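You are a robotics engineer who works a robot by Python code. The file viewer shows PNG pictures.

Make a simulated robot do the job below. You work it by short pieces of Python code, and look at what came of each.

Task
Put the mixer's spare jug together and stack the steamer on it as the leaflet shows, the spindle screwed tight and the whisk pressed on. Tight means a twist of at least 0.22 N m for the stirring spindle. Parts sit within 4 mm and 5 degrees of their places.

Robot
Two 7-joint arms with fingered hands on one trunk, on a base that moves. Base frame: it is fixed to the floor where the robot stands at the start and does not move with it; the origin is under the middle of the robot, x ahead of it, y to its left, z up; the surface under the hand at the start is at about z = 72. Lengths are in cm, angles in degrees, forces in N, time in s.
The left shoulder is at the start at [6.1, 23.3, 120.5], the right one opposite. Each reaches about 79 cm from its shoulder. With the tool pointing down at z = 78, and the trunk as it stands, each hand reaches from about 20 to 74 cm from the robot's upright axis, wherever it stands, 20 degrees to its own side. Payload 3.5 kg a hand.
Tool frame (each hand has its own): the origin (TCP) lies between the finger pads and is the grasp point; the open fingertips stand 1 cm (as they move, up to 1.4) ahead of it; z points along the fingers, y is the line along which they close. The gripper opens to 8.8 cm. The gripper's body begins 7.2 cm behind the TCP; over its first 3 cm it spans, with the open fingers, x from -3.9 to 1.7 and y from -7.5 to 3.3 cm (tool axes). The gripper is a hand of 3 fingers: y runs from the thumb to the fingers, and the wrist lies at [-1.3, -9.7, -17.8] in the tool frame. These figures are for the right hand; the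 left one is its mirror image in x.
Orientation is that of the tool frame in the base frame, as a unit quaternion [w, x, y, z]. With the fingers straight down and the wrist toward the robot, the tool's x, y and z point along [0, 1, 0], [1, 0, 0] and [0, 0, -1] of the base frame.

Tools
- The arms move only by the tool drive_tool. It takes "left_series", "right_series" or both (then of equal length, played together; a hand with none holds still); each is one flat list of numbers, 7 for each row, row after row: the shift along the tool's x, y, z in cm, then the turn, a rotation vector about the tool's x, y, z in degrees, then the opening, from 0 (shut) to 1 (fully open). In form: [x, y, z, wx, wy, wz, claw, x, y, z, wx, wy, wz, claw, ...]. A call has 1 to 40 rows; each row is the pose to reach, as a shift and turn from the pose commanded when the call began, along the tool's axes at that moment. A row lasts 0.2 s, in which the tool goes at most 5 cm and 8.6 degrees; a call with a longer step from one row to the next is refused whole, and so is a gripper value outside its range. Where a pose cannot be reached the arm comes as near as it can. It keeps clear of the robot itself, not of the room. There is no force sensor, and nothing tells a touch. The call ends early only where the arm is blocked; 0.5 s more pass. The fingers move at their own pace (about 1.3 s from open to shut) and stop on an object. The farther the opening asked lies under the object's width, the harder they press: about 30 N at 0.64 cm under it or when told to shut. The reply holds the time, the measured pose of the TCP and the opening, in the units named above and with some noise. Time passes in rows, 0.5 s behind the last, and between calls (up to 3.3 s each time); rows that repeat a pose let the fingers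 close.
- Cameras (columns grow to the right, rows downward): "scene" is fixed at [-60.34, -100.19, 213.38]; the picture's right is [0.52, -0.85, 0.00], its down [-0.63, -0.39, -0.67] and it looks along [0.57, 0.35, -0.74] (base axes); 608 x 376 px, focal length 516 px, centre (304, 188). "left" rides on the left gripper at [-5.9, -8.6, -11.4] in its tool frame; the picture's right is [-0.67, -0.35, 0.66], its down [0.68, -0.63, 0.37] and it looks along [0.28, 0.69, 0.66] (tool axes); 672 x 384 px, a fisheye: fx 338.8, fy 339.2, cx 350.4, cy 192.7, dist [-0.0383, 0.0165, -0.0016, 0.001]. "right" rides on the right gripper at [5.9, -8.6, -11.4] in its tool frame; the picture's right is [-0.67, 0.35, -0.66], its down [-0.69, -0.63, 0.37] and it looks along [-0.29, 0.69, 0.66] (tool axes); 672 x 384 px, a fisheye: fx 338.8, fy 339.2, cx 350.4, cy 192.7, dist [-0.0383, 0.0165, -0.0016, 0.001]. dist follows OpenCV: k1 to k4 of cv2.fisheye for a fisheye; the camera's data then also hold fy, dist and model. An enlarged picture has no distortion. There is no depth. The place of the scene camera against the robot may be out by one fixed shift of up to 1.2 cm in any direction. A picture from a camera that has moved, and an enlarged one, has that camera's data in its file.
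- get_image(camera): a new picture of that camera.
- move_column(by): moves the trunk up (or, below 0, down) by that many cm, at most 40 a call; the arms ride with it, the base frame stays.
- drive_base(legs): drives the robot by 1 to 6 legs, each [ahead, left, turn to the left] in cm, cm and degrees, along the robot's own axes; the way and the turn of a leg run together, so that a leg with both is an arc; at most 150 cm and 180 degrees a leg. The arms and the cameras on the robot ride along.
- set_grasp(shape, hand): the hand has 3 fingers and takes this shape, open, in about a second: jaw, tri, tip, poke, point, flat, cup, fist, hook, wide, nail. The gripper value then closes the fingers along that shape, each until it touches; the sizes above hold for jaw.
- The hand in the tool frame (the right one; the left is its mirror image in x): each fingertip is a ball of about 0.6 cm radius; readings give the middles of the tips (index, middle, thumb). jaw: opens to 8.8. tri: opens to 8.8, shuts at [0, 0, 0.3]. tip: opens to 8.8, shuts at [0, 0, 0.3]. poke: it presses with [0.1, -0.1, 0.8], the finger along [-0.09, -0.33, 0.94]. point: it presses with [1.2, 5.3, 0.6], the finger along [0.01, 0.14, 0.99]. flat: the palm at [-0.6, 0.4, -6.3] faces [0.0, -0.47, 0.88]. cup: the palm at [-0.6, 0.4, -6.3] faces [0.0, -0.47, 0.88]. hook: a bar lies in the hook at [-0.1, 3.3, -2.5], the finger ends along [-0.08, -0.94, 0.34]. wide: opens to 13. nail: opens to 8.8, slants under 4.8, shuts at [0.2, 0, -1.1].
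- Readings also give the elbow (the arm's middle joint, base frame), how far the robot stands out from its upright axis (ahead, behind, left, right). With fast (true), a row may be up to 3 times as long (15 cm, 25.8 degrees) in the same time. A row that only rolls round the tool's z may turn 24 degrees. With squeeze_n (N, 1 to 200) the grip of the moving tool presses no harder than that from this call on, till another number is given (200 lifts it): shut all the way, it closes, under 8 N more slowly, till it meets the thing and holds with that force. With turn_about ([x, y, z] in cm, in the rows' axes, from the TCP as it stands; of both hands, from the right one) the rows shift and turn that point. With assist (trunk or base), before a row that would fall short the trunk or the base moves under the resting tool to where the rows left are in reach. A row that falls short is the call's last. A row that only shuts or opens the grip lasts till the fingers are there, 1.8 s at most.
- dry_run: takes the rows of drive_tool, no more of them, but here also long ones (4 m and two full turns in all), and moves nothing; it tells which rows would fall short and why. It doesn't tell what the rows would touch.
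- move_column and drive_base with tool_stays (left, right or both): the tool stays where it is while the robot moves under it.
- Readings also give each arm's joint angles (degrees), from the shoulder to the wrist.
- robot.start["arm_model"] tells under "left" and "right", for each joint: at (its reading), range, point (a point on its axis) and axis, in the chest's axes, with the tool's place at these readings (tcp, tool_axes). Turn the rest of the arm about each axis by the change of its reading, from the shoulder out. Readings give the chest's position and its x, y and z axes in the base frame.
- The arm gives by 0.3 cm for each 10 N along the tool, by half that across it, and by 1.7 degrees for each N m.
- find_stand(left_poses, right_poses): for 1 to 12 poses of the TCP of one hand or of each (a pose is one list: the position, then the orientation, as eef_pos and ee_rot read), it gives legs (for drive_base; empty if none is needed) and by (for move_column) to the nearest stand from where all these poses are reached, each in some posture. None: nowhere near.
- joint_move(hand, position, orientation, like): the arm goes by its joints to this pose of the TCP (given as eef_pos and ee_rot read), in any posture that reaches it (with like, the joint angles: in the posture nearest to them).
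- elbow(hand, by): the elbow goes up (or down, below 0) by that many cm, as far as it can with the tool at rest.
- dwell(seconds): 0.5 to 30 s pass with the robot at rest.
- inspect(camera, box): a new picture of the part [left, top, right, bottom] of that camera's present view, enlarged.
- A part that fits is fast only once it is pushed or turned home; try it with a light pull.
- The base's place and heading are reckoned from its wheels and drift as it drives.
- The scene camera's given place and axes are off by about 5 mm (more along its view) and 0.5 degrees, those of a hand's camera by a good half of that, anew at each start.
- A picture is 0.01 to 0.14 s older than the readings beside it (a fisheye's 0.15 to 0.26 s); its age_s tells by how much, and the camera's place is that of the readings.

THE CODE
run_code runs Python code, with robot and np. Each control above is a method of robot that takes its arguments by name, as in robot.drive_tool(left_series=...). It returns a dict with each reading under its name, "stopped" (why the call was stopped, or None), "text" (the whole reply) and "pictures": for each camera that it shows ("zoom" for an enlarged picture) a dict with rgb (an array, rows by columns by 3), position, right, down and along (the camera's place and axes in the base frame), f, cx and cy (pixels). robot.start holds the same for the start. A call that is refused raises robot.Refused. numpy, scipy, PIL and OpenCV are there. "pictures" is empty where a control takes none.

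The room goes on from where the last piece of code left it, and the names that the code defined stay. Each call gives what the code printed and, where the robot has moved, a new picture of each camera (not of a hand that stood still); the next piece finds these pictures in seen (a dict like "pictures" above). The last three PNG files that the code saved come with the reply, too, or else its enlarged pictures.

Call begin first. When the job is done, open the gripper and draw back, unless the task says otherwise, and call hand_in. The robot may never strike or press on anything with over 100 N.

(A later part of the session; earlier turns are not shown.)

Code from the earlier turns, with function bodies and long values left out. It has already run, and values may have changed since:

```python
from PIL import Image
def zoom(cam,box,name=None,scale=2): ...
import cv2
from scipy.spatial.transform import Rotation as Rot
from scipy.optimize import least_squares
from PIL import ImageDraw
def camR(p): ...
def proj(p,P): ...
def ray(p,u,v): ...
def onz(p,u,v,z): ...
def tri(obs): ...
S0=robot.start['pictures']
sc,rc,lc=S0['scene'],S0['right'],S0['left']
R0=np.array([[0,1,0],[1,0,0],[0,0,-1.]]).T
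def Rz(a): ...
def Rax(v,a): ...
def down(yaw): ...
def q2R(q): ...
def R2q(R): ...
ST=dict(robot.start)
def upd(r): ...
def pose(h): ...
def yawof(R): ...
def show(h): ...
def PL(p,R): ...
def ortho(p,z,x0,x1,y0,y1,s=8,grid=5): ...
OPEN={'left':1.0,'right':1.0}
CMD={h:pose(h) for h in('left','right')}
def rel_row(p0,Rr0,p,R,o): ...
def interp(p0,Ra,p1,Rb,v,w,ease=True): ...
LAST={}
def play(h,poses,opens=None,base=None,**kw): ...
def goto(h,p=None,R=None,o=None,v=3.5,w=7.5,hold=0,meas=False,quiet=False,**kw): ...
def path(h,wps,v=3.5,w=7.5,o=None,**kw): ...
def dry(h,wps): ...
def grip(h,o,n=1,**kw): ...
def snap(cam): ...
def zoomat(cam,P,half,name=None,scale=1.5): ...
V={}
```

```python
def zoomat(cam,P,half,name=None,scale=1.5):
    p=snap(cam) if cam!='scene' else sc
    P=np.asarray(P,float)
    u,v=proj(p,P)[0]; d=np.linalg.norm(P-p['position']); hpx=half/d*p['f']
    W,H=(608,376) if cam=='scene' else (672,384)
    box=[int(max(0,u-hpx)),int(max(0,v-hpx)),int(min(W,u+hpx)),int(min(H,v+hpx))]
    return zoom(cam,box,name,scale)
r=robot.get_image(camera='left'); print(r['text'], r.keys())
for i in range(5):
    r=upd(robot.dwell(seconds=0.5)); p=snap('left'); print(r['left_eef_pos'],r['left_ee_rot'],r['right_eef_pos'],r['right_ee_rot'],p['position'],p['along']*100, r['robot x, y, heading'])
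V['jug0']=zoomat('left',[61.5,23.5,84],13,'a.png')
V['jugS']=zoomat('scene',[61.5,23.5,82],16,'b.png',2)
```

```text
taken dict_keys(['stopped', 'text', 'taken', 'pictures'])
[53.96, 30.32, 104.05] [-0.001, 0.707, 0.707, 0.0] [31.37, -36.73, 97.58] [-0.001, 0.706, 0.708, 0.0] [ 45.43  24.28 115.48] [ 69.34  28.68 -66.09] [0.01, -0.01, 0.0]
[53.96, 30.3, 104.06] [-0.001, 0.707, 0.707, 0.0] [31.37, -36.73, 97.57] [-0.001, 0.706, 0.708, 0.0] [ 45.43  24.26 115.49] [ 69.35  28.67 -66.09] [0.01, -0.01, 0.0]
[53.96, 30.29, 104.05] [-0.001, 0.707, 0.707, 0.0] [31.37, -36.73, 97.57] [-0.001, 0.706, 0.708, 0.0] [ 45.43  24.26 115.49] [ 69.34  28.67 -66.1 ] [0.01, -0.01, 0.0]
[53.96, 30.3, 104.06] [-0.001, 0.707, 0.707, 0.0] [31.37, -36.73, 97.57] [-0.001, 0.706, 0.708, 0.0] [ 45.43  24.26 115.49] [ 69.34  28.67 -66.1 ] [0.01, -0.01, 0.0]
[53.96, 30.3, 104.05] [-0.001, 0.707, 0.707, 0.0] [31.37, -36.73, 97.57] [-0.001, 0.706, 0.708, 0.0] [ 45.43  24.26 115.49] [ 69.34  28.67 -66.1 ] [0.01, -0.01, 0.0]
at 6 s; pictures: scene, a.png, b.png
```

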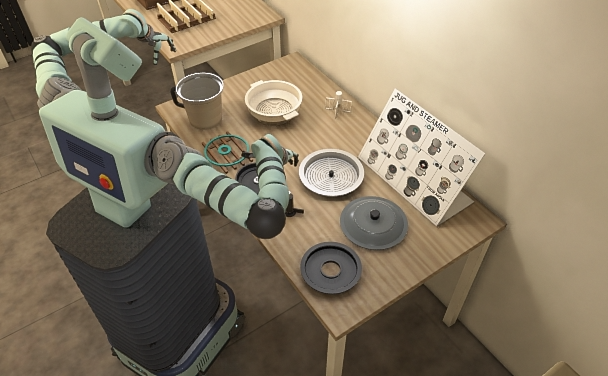

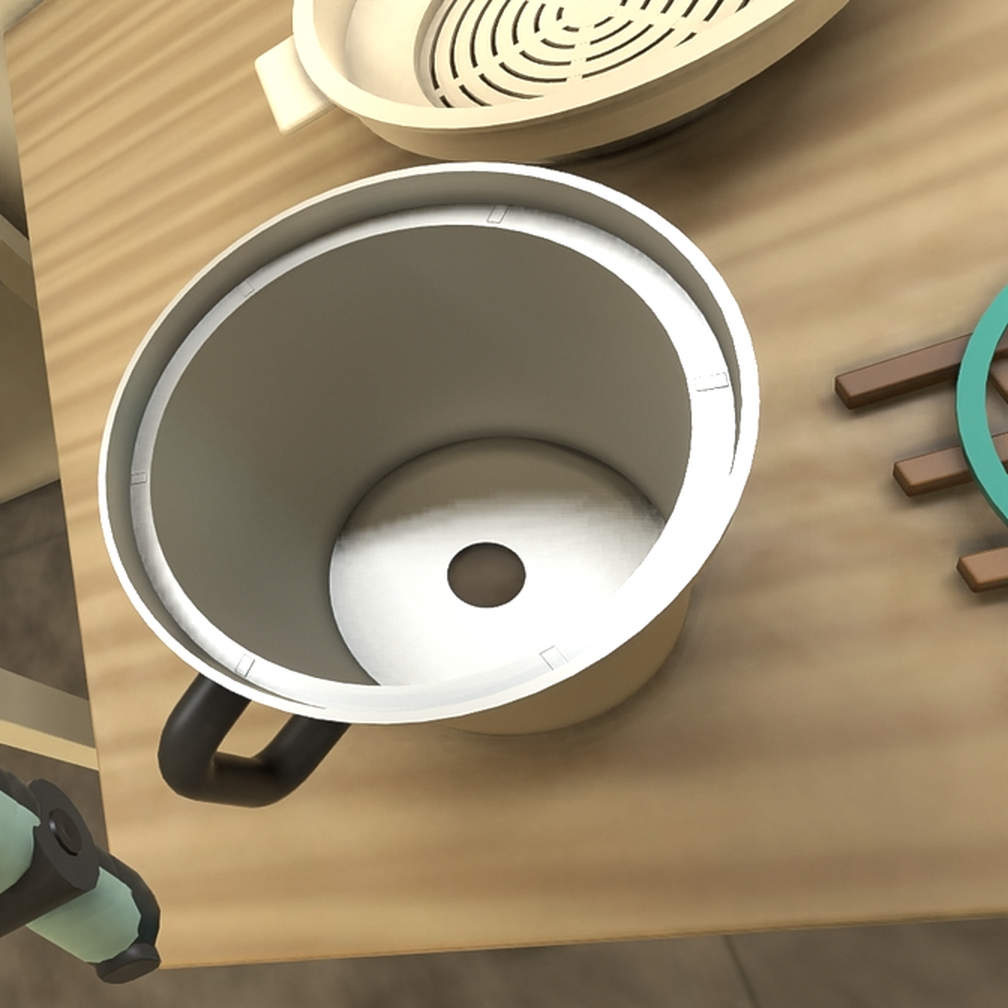

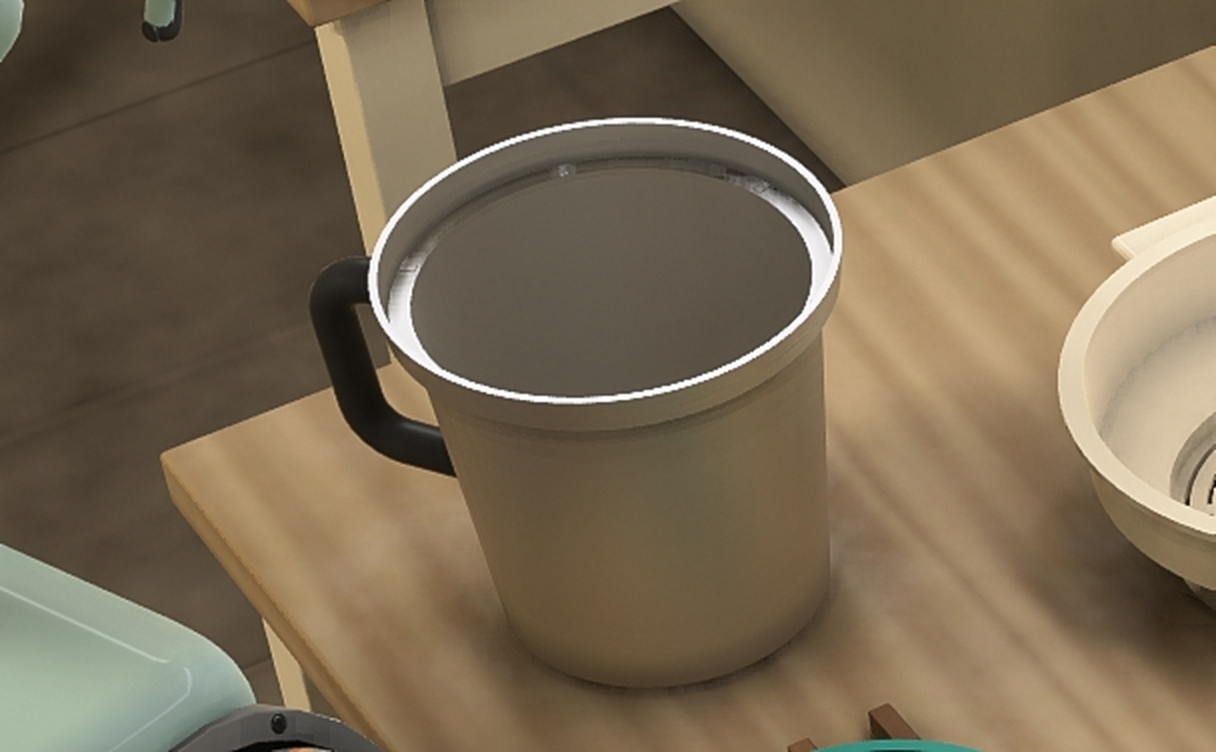

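```python
def viewpose(h,O,d,yaw,tilt=0):
    # tool pose whose camera sees O at distance d in the free half of the picture
    R=down(yaw)@Rax([1,0,0],tilt)
    s=1 if h=='right' else -1
    c=np.array([5.9*s,-8.6,-11.4]); dirn=np.array([0.02*s,0.45,0.89]); dirn/=np.linalg.norm(dirn)
    return np.asarray(O,float)-R@(c+dirn*d),R
RING=np.array([49.3,3.1,73.5]); JUG=np.array([61.5,23.5,84]); BASE=np.array([41.4,-17.7,74])
CAL={'left':[],'right':[]}; JV=[]; BV=[]
vps=[viewpose('left',RING,42,0),viewpose('left',RING,38,-50),viewpose('left',RING,30,-80),viewpose('left',RING,26,-30),viewpose('left',RING,30,20),viewpose('left',RING,36,0,-20)]
for p,R in vps: print(p,R[:,2])
dry('left',vps)
```

```text
[38.95  9.84 99.57] [ 0.  0. -1.]
[48.91 13.93 96.  ] [ 0.  0. -1.]
[54.85  9.09 88.87] [ 0.  0. -1.]
[49.8  10.23 85.3 ] [ 0.  0. -1.]
[42.44  7.52 88.87] [ 0.  0. -1.]
[35.03  9.72 90.36] [ 0.34  0.   -0.94]
every row is in reach
left fingertips at the last pose, as now bent (base frame): [[39.6, 9.4, 92.0], [39.7, 10.8, 91.9], [30.3, 9.8, 88.7]]
at 6 s; pictures: scene
```

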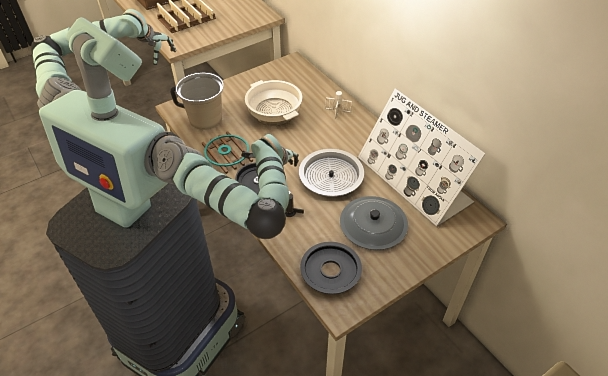

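```python
vps[2]=viewpose('left',RING,38,-80)
goto('left',[50,20,104],0,meas=True)
for i,(p,R) in enumerate(vps):
    goto('left',p,R,hold=2)
    CAL['left'].append(zoomat('left',RING,10.5))
    if i in(0,1,4): BV.append(('left',zoomat('left',BASE,10.5)))
def sheet(ps,name,cols=3,size=448):
    rows=(len(ps)+cols-1)//cols
    im=Image.new('RGB',(cols*size,rows*size))
    for i,p in enumerate(ps):
        a=p if isinstance(p,Image.Image) else Image.fromarray(p['rgb'])
        a=a.copy(); a.thumbnail((size,size),Image.LANCZOS); im.paste(a,((i%cols)*size,(i//cols)*size))
    im.save(name)
sheet(CAL['left']+[b for _,b in BV],'a.png')
```

```text
left t 7.9 pos [ 49.93  19.95 104.03] yaw 0.2 z [ 0. -0. -1.] gap 8.75 J [68.1, 67.3, -50.4, 120.3, 87.2, -99.4, 97.0] stop None
left t 9.8 pos [38.96  9.54 99.65] yaw 0.2 z [ 0.01 -0.01 -1.  ] gap 8.75 J [76.1, 52.3, -66.8, 138.5, 89.7, -122.1, 139.4] stop None
left t 12.1 pos [48.78 13.83 96.14] yaw -49.8 z [ 0.   -0.01 -1.  ] gap 8.75 J [57.8, 60.1, -50.3, 111.2, 90.0, -68.4, 29.2] stop None
left t 13.8 pos [54.31 12.49 96.13] yaw -80.0 z [ 0. -0. -1.] gap 8.75 J [64.8, 47.3, -48.5, 82.1, 119.2, -80.6, -18.5] stop None
left t 16.2 pos [49.6  10.02 85.32] yaw -30.0 z [ 0.01  0.   -1.  ] gap 8.75 J [48.4, 44.6, -54.7, 105.5, 57.9, -71.4, 57.2] stop None
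left t 18.5 pos [42.52  7.36 88.97] yaw 19.8 z [-0. -0. -1.] gap 8.75 J [39.6, 21.0, -47.2, 118.0, 66.0, -150.6, 138.5] stop None
left t 20.3 pos [34.92  9.67 90.41] yaw 0.1 z [ 0.34 -0.   -0.94] gap 8.75 J [40.7, 40.7, -74.1, 142.6, 35.3, -133.9, 134.1] stop None
at 20 s; pictures: scene, left, a.png
```

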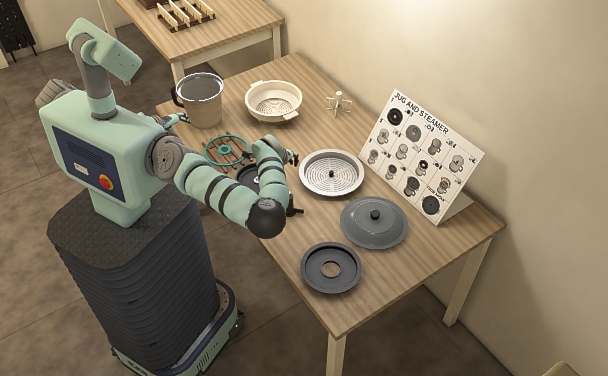

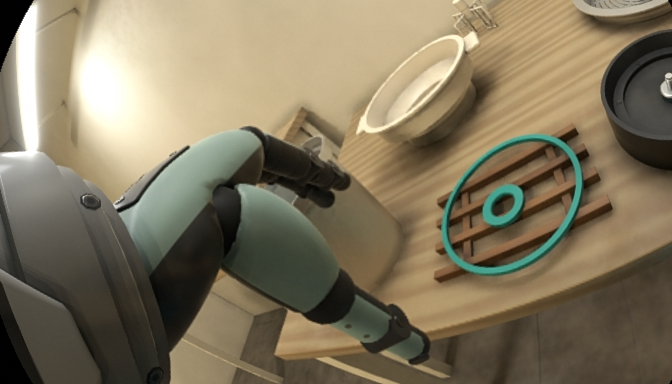

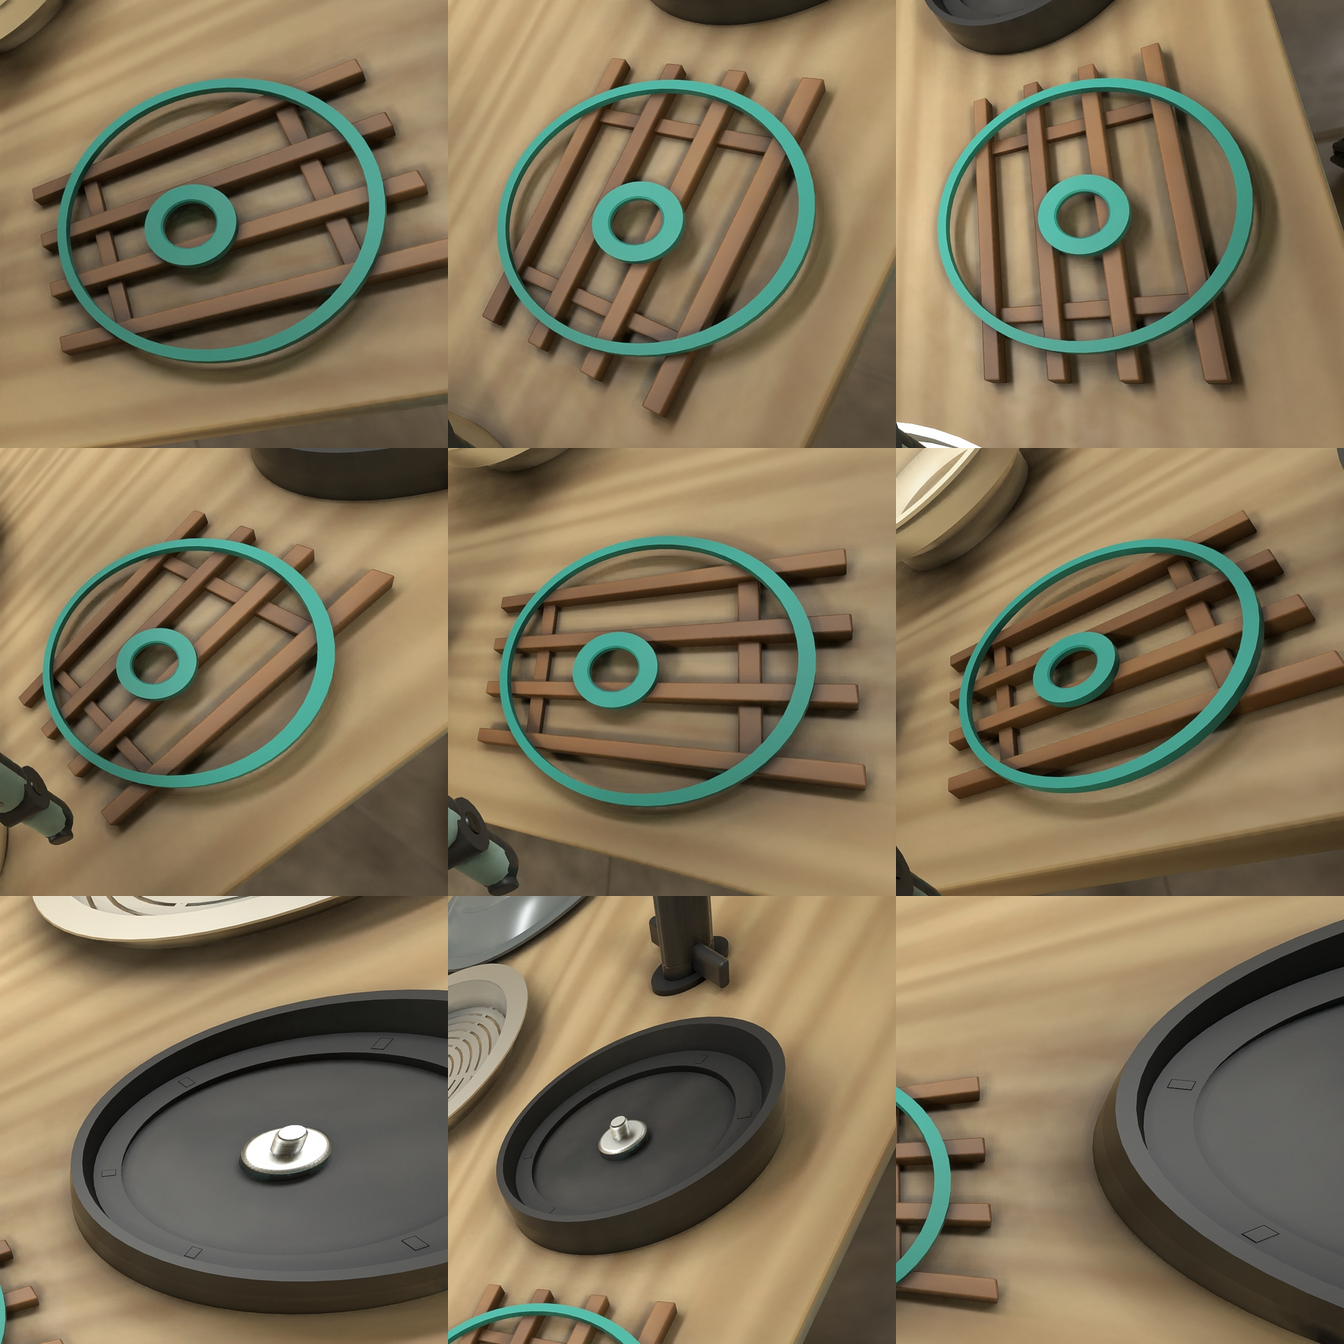

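```python
goto('left',[36,28,101],0,hold=1)
V['jug1']=zoomat('left',[61.5,23.5,82],14)
vps=[viewpose('right',RING,42,0),viewpose('right',RING,38,50),viewpose('right',RING,30,75),viewpose('right',RING,26,30),viewpose('right',RING,30,-10),viewpose('right',RING,36,20,-20)]
for p,R in vps: print(p,R[:,2])
dry('right',vps)
```

```text
left t 21.2 pos [34.83 10.61 90.94] yaw 0.0 z [ 0.32 -0.   -0.95] gap 8.75 J [15.8, 29.7, -50.8, 143.9, 17.8, -118.5, 95.8] stop None
[38.95 -3.64 99.57] [ 0.  0. -1.]
[48.91 -7.73 96.  ] [ 0.  0. -1.]
[54.3  -3.35 88.87] [ 0.  0. -1.]
[49.8  -4.03 85.3 ] [ 0.  0. -1.]
[43.31 -2.45 88.87] [ 0.  0. -1.]
[38.16 -8.   90.36] [ 0.32  0.12 -0.94]
right hand would fall short: row 1, 2, 3, 4, 5, 6 (row 1: joint 1, 4 at its end (1 is at the shoulder); short by 31.6 cm and 0.0 degrees; another posture of the arm reaches the last pose; with assist the robot looks for a place from which the rows are in reach)
right fingertips at the last pose, as now bent (base frame): [[42.3, -5.9, 91.9], [42.9, -7.2, 91.8], [33.7, -9.6, 88.6]]
at 21 s; pictures: scene, left, 075_zoom.png
```

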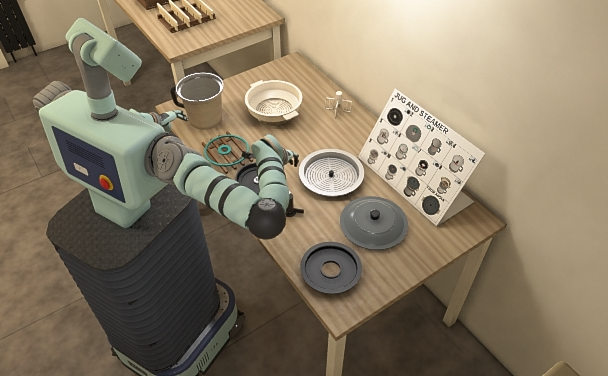

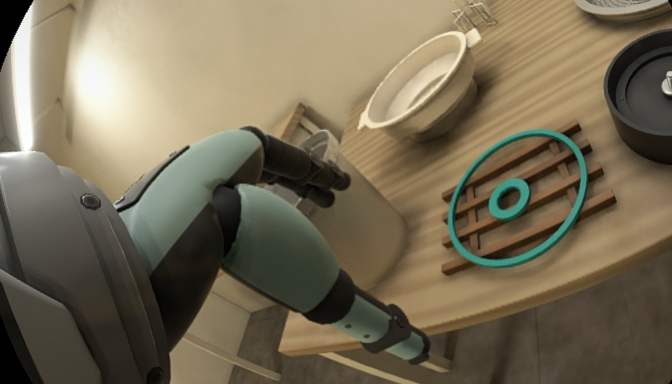

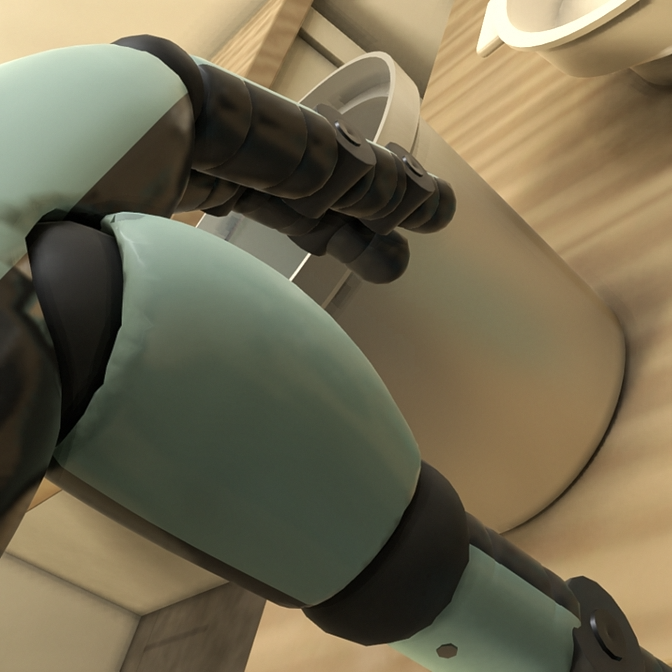

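```python
AM=robot.start['arm_model']
def fk(h,q,chest=None):
    m=AM[h]; T=np.eye(4); pts=[]
    for i in range(7):
        a=np.array(m['axis'][i]); a=a/np.linalg.norm(a); pt=np.array(m['point'][i])
        pts.append(T[:3,:3]@pt+T[:3,3])
        R=Rot.from_rotvec(a*np.radians(q[i]-m['at'][i])).as_matrix()
        M=np.eye(4); M[:3,:3]=R; M[:3,3]=pt-R@pt; T=T@M
    p=T[:3,:3]@np.array(m['tcp'])+T[:3,3]; R=T[:3,:3]@np.array(m['tool_axes']).T
    cp,cR=chest if chest is not None else (np.array(ST['chest position']),np.array(ST['chest axes']).T)
    return cR@p+cp,cR@R,np.array([cR@x+cp for x in pts])
for h in('left','right'):
    p,R,pts=fk(h,ST[h+'_joint angles']); print(p,pose(h)[0],pts[3],ST[h+'_elbow'])
def play(h,poses,opens=None,base=None,tol=1.0,**kw):
    p0,Ra=base if base is not None else CMD[h]
    if opens is None: opens=[OPEN[h]]*len(poses)
    i=0
    while i<len(poses):
        ch=poses[i:i+40]; rows=[]
        for (p,R),o in zip(ch,opens[i:i+40]): rows+=rel_row(p0,Ra,p,R,o)
        r=upd(robot.drive_tool(**{h+'_series':[float(x) for x in rows]},**kw))
        OPEN[h]=opens[min(i+40,len(poses))-1]
        p0,Ra=ch[-1]; pm,Rm=pose(h)
        e=np.linalg.norm(pm-p0); ea=np.degrees(np.linalg.norm(Rot.from_matrix(Ra.T@Rm).as_rotvec()))
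        extra=[l for l in r['text'].split('\n') if l.split(':')[0] not in r]
        if extra: print('TEXT',extra)
        if r['stopped'] or e>tol or ea>4*tol:
            print('OFF/STOPPED',r['stopped'],'err %.2f cm %.1f deg'%(e,ea)); CMD[h]=pose(h); show(h)
            raise RuntimeError('move fell short')
        CMD[h]=(np.array(p0,float),Ra); i+=40
    return r
CMD['left']=pose('left')
r=upd(robot.dwell(seconds=0.5)); print(r['text'])
```

```text
[34.81 10.82 91.21] [34.83 10.61 90.94] [11.75 36.49 91.89] [11.8, 36.34, 91.64]
[ 31.18 -36.68  97.8 ] [ 31.29 -36.71  97.47] [ -1.89 -53.74 121.06] [-2.05, -53.7, 120.81]
clock: 21.7
left_eef_pos: [34.82, 10.62, 90.95]
left_ee_rot: [0.118, 0.697, 0.698, 0.115]
left_finger_gap: 8.75
left_shape: jaw
left_fingertips: [[-0.51, 4.85, 0.19], [0.98, 5.01, 0.3], [0.01, -4.99, 0.04]]
left_joint angles: [15.8, 29.7, -50.9, 143.9, 17.6, -118.5, 95.9]
left_elbow: [11.8, 36.34, 91.64]
right_eef_pos: [31.28, -36.69, 97.48]
right_ee_rot: [-0.002, 0.706, 0.708, 0.001]
right_finger_gap: 8.77
right_shape: jaw
right_fingertips: [[0.52, 4.92, 0.29], [-0.9, 4.99, 0.32], [-0.03, -5.07, 0.09]]
right_joint angles: [-46.4, 87.6, 38.2, 143.4, 71.9, -62.3, 68.5]
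right_elbow: [-2.05, -53.7, 120.81]
trunk travel left (down, up): [-26.2, 19.2]
robot x, y, heading: [0.01, -0.01, 0.0]
stands out: [40.7, 23.0, 43.7, 60.5]
chest position: [0.1, -0.18, 118.7]
chest axes: [[0.995, 0.0002, -0.0995], [-0.0001, 1.0, 0.001], [0.0995, -0.001, 0.995]]
at 22 s; pictures: scene
```

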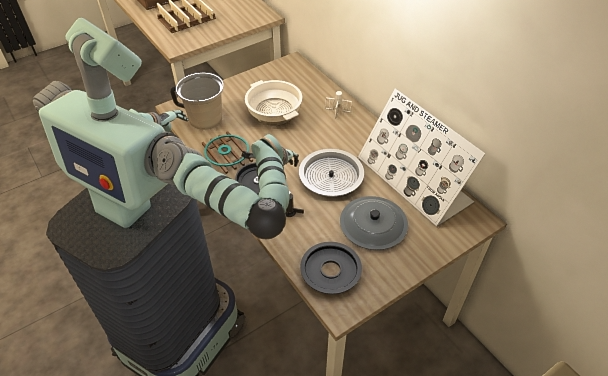

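```python
def column(by,**kw):
    r=upd(robot.move_column(by=by,**kw))
    extra=[l for l in r['text'].split('\n') if l.split(':')[0] not in r]
    if extra or r['stopped']: print('TEXT',extra,r['stopped'])
    for h in('left','right'): CMD[h]=pose(h)
    print('chest',r['chest position'],r['chest axes'][0],'L',r['left_eef_pos'],'R',r['right_eef_pos'])
column(10)
dry('left',[([42,22,101],0),([44,34,101],0)])
dry('right',[([42,-25,103],0)]+vps)
```

```text
chest [-2.27, -0.23, 128.66] [0.9997, 0.0, -0.0241] L [34.97, 10.83, 101.06] R [31.16, -36.91, 107.57]
every row is in reach
left fingertips at the last pose, as now bent (base frame): [[48.8, 33.5, 100.7], [48.9, 34.9, 100.6], [38.9, 33.9, 100.8]]
every row is in reach
right fingertips at the last pose, as now bent (base frame): [[42.4, -5.6, 92.2], [43.0, -6.9, 92.1], [33.8, -9.3, 88.9]]
at 23 s; pictures: scene, right, left
```

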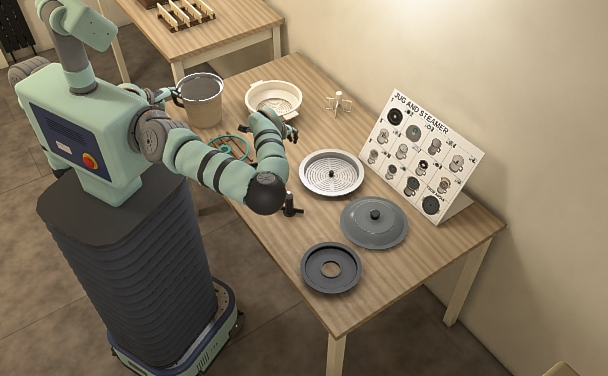

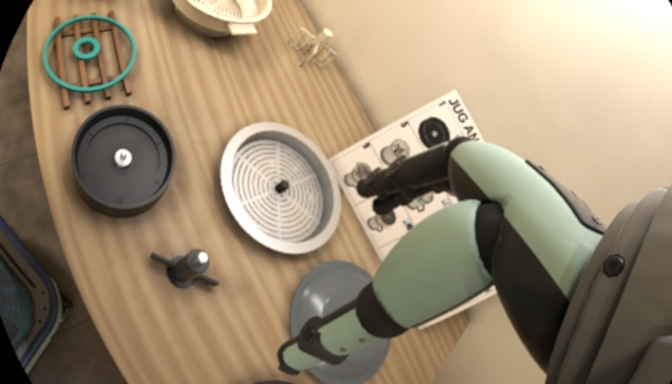

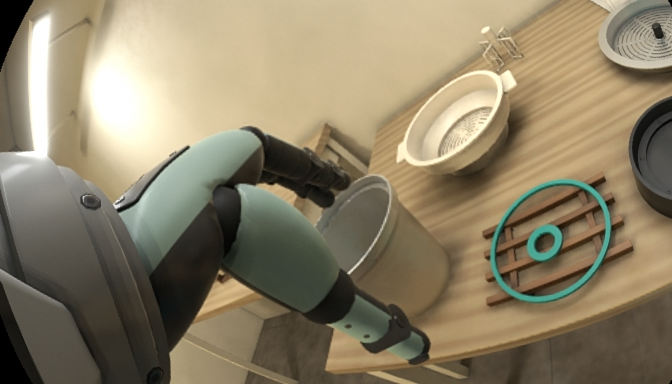

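```python
SP=np.array([33.5,-33,77])
SV=[('right',V['sp0']),('right',zoomat('right',SP,7))]
BV+= [('right',V['base0']),('left',V['base1']),('right',zoomat('right',BASE,10.5))]
path('left',[([42,22,103],0),([44,34,103],0)])
JV=[('left',V['jug0']),('left',zoomat('left',JUG,14))]
goto('right',[42,-25,103],0)
for i,(p,R) in enumerate(vps):
    goto('right',p,R,hold=2)
    CAL['right'].append(zoomat('right',RING,10.5))
    if i==1: JV.append(('right',zoomat('right',JUG,14)))
sheet(CAL['right']+[j for _,j in JV],'a.png')
```

```text
left t 26.2 pos [ 43.81  34.02 102.77] yaw -0.2 z [-0.   -0.01 -1.  ] gap 8.75 J [14.3, 22.3, 13.9, 119.1, 65.1, -120.1, 44.0] stop None
right t 28.8 pos [ 42.12 -24.8  103.24] yaw 0.1 z [ 0.    0.01 -1.  ] gap 8.77 J [29.9, 64.0, -35.4, 128.7, 66.3, -94.3, 88.4] stop None
right t 31.1 pos [38.81 -3.29 99.83] yaw 0.0 z [ 0.  0. -1.] gap 8.77 J [43.2, 25.4, -56.9, 120.6, 61.8, -130.0, 120.8] stop None
right t 33.4 pos [48.88 -7.46 96.33] yaw 50.1 z [-0.  0. -1.] gap 8.77 J [51.8, 42.2, -58.9, 95.9, 74.3, -60.3, 26.7] stop None
right t 35.3 pos [54.17 -2.83 89.3 ] yaw 74.8 z [-0.    0.01 -1.  ] gap 8.77 J [56.7, 20.7, -56.4, 52.5, 102.7, -59.9, -33.8] stop None
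right t 37.5 pos [49.84 -3.52 85.64] yaw 30.0 z [ 0.    0.01 -1.  ] gap 8.77 J [42.9, 25.1, -59.2, 80.4, 44.4, -58.5, 49.9] stop None
right t 39.6 pos [43.43 -1.93 89.25] yaw -9.7 z [-0.    0.01 -1.  ] gap 8.77 J [29.0, 9.9, -48.6, 95.5, 28.4, -107.9, 100.2] stop None
right t 41.5 pos [38.09 -7.71 90.71] yaw 20.1 z [ 0.32  0.12 -0.94] gap 8.75 J [24.4, 41.7, -65.8, 120.3, 4.4, -70.3, 89.3] stop None
at 42 s; pictures: scene, right, left, a.png
```

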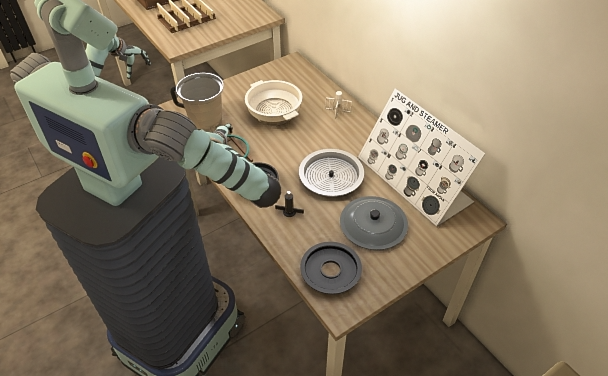

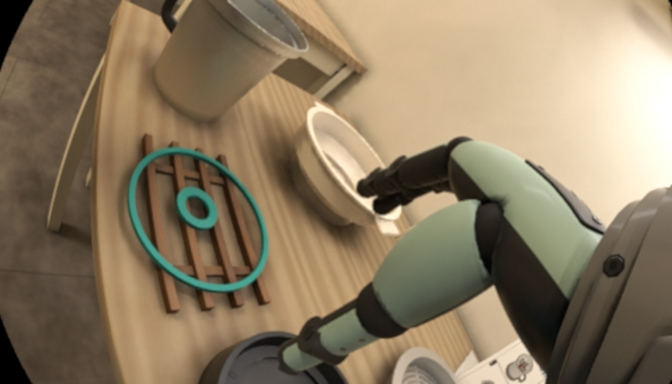

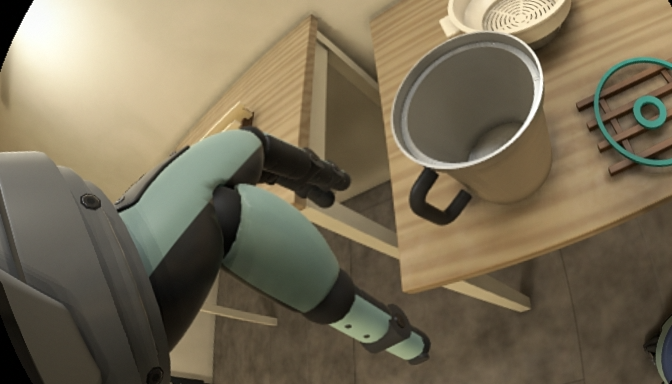

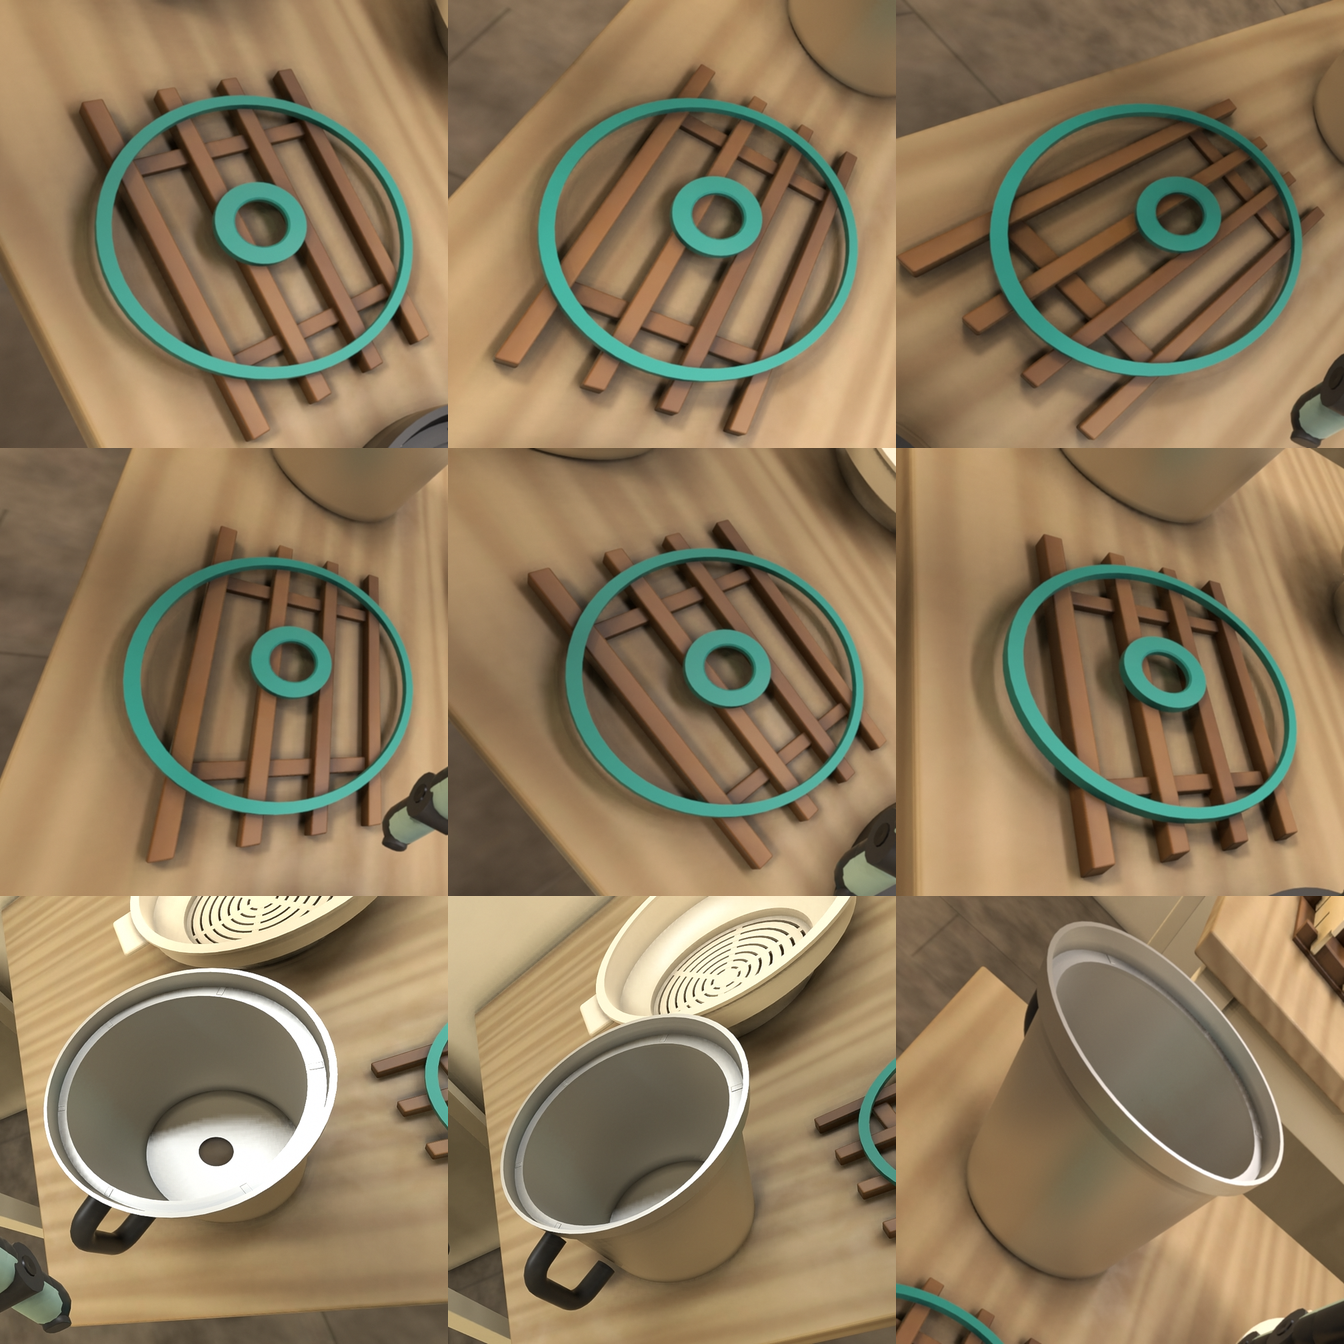

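```python
from scipy import ndimage as ndi
def teal(p):
    a=p['rgb'].astype(float); return (a[...,1]-a[...,0])/(a.sum(-1)+30)
def teal_contours(p,th=0.04,step=6):
    t=cv2.resize(ndi.gaussian_filter(teal(p),0.7),None,fx=2,fy=2,interpolation=cv2.INTER_LINEAR)
    m=(t>th).astype(np.uint8)
    cs,hi=cv2.findContours(m,cv2.RETR_LIST,cv2.CHAIN_APPROX_NONE)
    cs=sorted(cs,key=lambda c:-cv2.contourArea(c))
    return [((c[::step,0,:]+0.5)/2-0.5) for c in cs if len(c)>150]
CC={'left':np.zeros(6),'right':np.zeros(6)}
def fix(p,h,c=None):
    if h=='scene': return p
    c=CC[h] if c is None else c
    q=dict(p); R=camR(p).T
    U,_,Vt=np.linalg.svd(R); R=U@Vt
    q['position']=np.asarray(p['position'])+R@c[:3]
    R=R@Rot.from_rotvec(np.radians(c[3:])).as_matrix()
    q['right'],q['down'],q['along']=R.T
    return q
def rays(p,uv):
    d=np.c_[(uv[:,0]-p['cx'])/p['f'],(uv[:,1]-p['cy'])/p['f'],np.ones(len(uv))]@camR(p)
    return np.asarray(p['position'],float),d
def radial(p,uv,c,z):
    o,d=rays(p,uv); P=o+d*((z-o[2])/d[:,2])[:,None]
    return np.hypot(P[:,0]-c[0],P[:,1]-c[1])
data=[]
for h in CAL:
    for p in CAL[h]:
        cs=teal_contours(p); print(h,[len(c) for c in cs]); data.append((h,p,cs[:4]))
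def res(x,each=False):
    out=[]
    for h,p,cs in data:
        q=fix(p,h,x[:6] if h=='left' else x[6:12])
        zb=x[12]; o=[]
        for k in range(2):
            cx,cy,zt,ro,ri=x[13+5*k:18+5*k]
            a=cs[2*k]; o.append(np.minimum(radial(q,a,(cx,cy),zt),radial(q,a,(cx,cy),zb))-ro)
            a=cs[2*k+1]; o.append(np.maximum(radial(q,a,(cx,cy),zt),radial(q,a,(cx,cy),zb))-ri)
        out.append(np.concatenate(o))
    if each: return out
    return np.concatenate(out+[x[:12]*0.3])
x0=np.r_[np.zeros(12),73,49,2,73.5,8.4,7.7,49.3,3.1,73.5,2.4,1.3]
s=least_squares(res,x0,loss='soft_l1',f_scale=0.05)
np.set_printoptions(precision=3,suppress=True)
print(s.x[:6],s.x[6:12],s.x[12],s.x[13:18],s.x[18:]); print([round(float(np.std(o)),3) for o in res(s.x,True)])
CC['left']=s.x[:6].copy(); CC['right']=s.x[6:12].copy()
```

```text
left [437, 399, 127, 70]
left [424, 383, 125, 67]
left [422, 381, 126, 67]
left [386, 347, 111, 59, 56]
left [419, 381, 118, 63, 72, 39]
left [393, 349, 113, 57]
right [428, 388, 127, 68]
right [429, 389, 123, 66]
right [416, 377, 116, 62]
right [390, 351, 111, 60]
right [404, 365, 119, 64]
right [389, 345, 114, 58]
[ 0.698  0.173 -0.418 -0.365 -1.345 -1.449] [-0.054 -0.411 -0.041 -0.496 -0.044  0.284] 73.32966750399125 [49.309  2.397 73.868  8.628  7.986] [48.966  3.222 73.818  2.507  1.451]
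[0.042, 0.097, 0.074, 0.044, 0.053, 0.151, 0.029, 0.129, 0.042, 0.027, 0.053, 0.213]
at 42 s; pictures: none, as the robot has not moved
```

```python
def perview(x):
    for h,p,cs in data:
        q=fix(p,h,x[:6] if h=='left' else x[6:12])
        def f(d):
            qq=dict(q); qq['position']=q['position']+d; zb=x[12]; o=[]
            for k in range(2):
                cx,cy,zt,ro,ri=x[13+5*k:18+5*k]
                a=cs[2*k]; o.append(np.minimum(radial(qq,a,(cx,cy),zt),radial(qq,a,(cx,cy),zb))-ro)
                a=cs[2*k+1]; o.append(np.maximum(radial(qq,a,(cx,cy),zt),radial(qq,a,(cx,cy),zb))-ri)
            return np.concatenate(o)
        t=least_squares(f,np.zeros(3)); print(h,t.x,round(float(np.std(t.fun)),3),p['age_s'],p['position'])
perview(s.x)
x=s.x.copy(); x[:12]=0; print(); perview(x)
p1=snap('right'); r=upd(robot.dwell(seconds=1)); p2=snap('right'); print(p1['position'],p2['position'],p1['along'],p2['along'],r['clock'])
p=zoomat('right',RING,10.5)
data.append(('right',p,teal_contours(p)[:4])); data[:]=data; 
sv=data; data=data[-2:]; perview(s.x); data=sv
```

```text
left [ 0.024 -0.008  0.025] 0.032 0.186 [ 30.27   3.65 111.18]
left [ 0.055 -0.119 -0.004] 0.026 0.212 [ 38.7   16.58 107.57]
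left [ 0.038 -0.019 -0.208] 0.025 0.207 [ 46.97  19.87 107.66]
left [-0.039  0.014  0.018] 0.038 0.2 [39.33  9.19 96.83]
left [ 0.039 -0.     0.048] 0.026 0.194 [ 36.37  -1.05 100.55]
left [ 0.098  0.037 -0.256] 0.056 0.188 [23.06  3.7  98.34]
right [-0.038 -0.022  0.076] 0.025 0.216 [ 30.29   2.48 111.14]
right [-0.111 -0.052 -0.131] 0.023 0.209 [ 38.88 -10.17 107.84]
right [0.008 0.02  0.052] 0.028 0.187 [ 46.24  -9.71 100.54]
right [-0.007 -0.005  0.001] 0.026 0.197 [39.41 -2.84 97.05]
right [-0.012 -0.039 -0.088] 0.028 0.191 [ 35.98   5.28 100.78]
right [0.063 0.165 0.139] 0.037 0.185 [24.74 -6.44 98.51]

left [0.054 0.071 0.328] 0.032 0.186 [ 30.27   3.65 111.18]
left [ 0.059 -0.069  0.26 ] 0.024 0.212 [ 38.7   16.58 107.57]
left [0.066 0.031 0.057] 0.022 0.207 [ 46.97  19.87 107.66]
left [-0.276  0.017  0.125] 0.027 0.2 [39.33  9.19 96.83]
left [-0.07  -0.116  0.194] 0.024 0.194 [ 36.37  -1.05 100.55]
left [-0.197  0.034  0.088] 0.035 0.188 [23.06  3.7  98.34]
right [0.001 0.18  0.08 ] 0.022 0.216 [ 30.29   2.48 111.14]
right [-0.246  0.131 -0.106] 0.02 0.209 [ 38.88 -10.17 107.84]
right [-0.212  0.163  0.107] 0.023 0.187 [ 46.24  -9.71 100.54]
right [-0.057  0.262  0.065] 0.022 0.197 [39.41 -2.84 97.05]
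right [ 0.106  0.181 -0.044] 0.025 0.191 [ 35.98   5.28 100.78]
right [0.061 0.407 0.152] 0.03 0.185 [24.74 -6.44 98.51]
[24.74 -6.44 98.51] [24.68 -6.33 98.5 ] [ 0.921  0.035 -0.387] [ 0.924  0.036 -0.38 ] 42.5
right [0.063 0.165 0.139] 0.037 0.185 [24.74 -6.44 98.51]
right [ 0.067  0.07  -0.067] 0.033 0.216 [24.68 -6.33 98.5 ]
at 43 s; pictures: scene, 117_zoom.png
```

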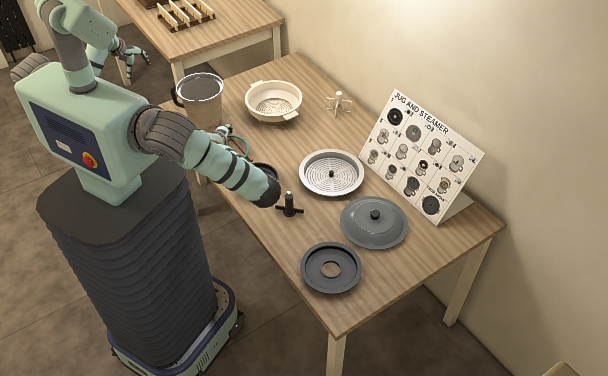

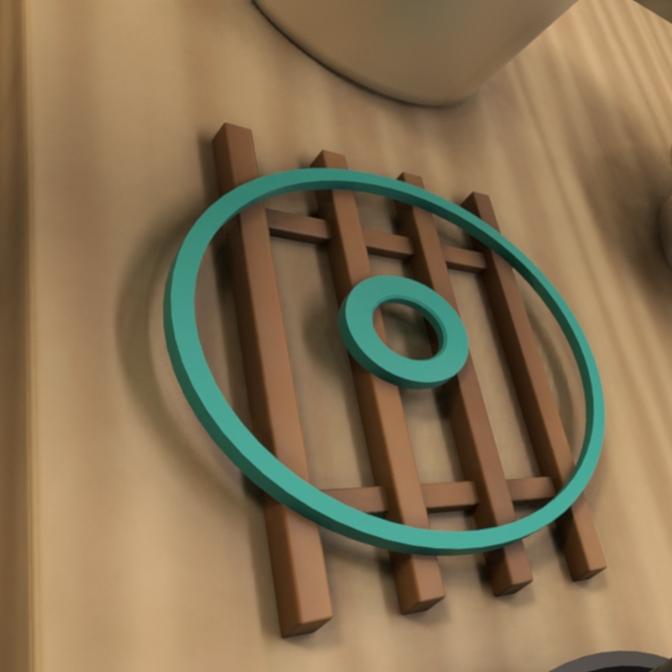

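```python
def settle(t=1.5):
    return upd(robot.dwell(seconds=t))
CAL={'left':[],'right':[zoomat('right',RING,10.5)]}
for i,(p,R) in list(enumerate(vps))[4::-1]:
    goto('right',p,R,quiet=True,meas=True); settle(2); show('right')
    CAL['right'].append(zoomat('right',RING,10.5))
    if i==1: JV[2]=('right',zoomat('right',JUG,14))
BV=BV[3:]
for a in [(BASE,30,10),(BASE,26,60),(SP,28,-10),(SP,24,-70)]:
    p,R=viewpose('right',*a); print(p)
    goto('right',p,R,quiet=True,meas=True); settle(2); show('right')
    if a[0] is BASE: BV.append(('right',zoomat('right',BASE,10.5)))
    else: SV.append(('right',zoomat('right',SP,7.5)))
sheet([b for _,b in BV]+[b for _,b in SV],'a.png')
```

```text
right t 46.4 pos [43.42 -2.33 88.88] yaw -10.1 z [-0.002 -0.001 -1.   ] gap 8.75 J [29.0, 10.5, -49.4, 95.2, 28.0, -107.5, 101.0] stop None
right t 50.4 pos [49.98 -4.03 85.48] yaw 29.8 z [ 0.003  0.001 -1.   ] gap 8.75 J [44.2, 26.1, -61.5, 79.9, 44.5, -57.0, 51.1] stop None
right t 54.6 pos [54.24 -3.34 88.74] yaw 75.3 z [-0.002  0.002 -1.   ] gap 8.75 J [57.9, 21.4, -60.4, 51.3, 106.4, -57.6, -36.2] stop None
right t 58.2 pos [48.83 -7.72 96.06] yaw 50.0 z [ 0.006 -0.002 -1.   ] gap 8.75 J [57.5, 45.4, -68.1, 96.4, 73.7, -53.2, 29.4] stop None
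right t 62.4 pos [38.94 -3.59 99.55] yaw -0.2 z [-0.007 -0.001 -1.   ] gap 8.75 J [53.0, 31.4, -66.5, 120.6, 66.0, -123.0, 128.2] stop None
[ 37.67  -24.959  89.367]
right t 67.2 pos [ 37.65 -24.89  89.41] yaw 10.1 z [-0.002  0.001 -1.   ] gap 8.75 J [34.1, 69.8, -71.0, 121.4, 31.8, -59.2, 90.8] stop None
[ 45.396 -23.621  85.798]
right t 72.1 pos [ 45.38 -23.66  85.66] yaw 59.9 z [ 0.003  0.003 -1.   ] gap 8.75 J [82.6, 50.0, -136.2, 85.1, 51.7, 17.5, 28.4] stop None
[ 28.408 -38.663  90.583]
right t 76.9 pos [ 28.45 -38.65  90.56] yaw -10.1 z [-0.004 -0.001 -1.   ] gap 8.75 J [-1.3, 90.4, -47.8, 129.9, 18.4, -53.1, 108.6] stop None
[ 26.742 -33.09   87.014]
right t 81.3 pos [ 26.74 -33.15  87.08] yaw -69.6 z [ 0.004  0.001 -1.   ] gap 8.75 J [-7.9, 40.0, -29.3, 126.7, 43.3, -135.3, 154.5] stop None
at 81 s; pictures: scene, right, a.png
```

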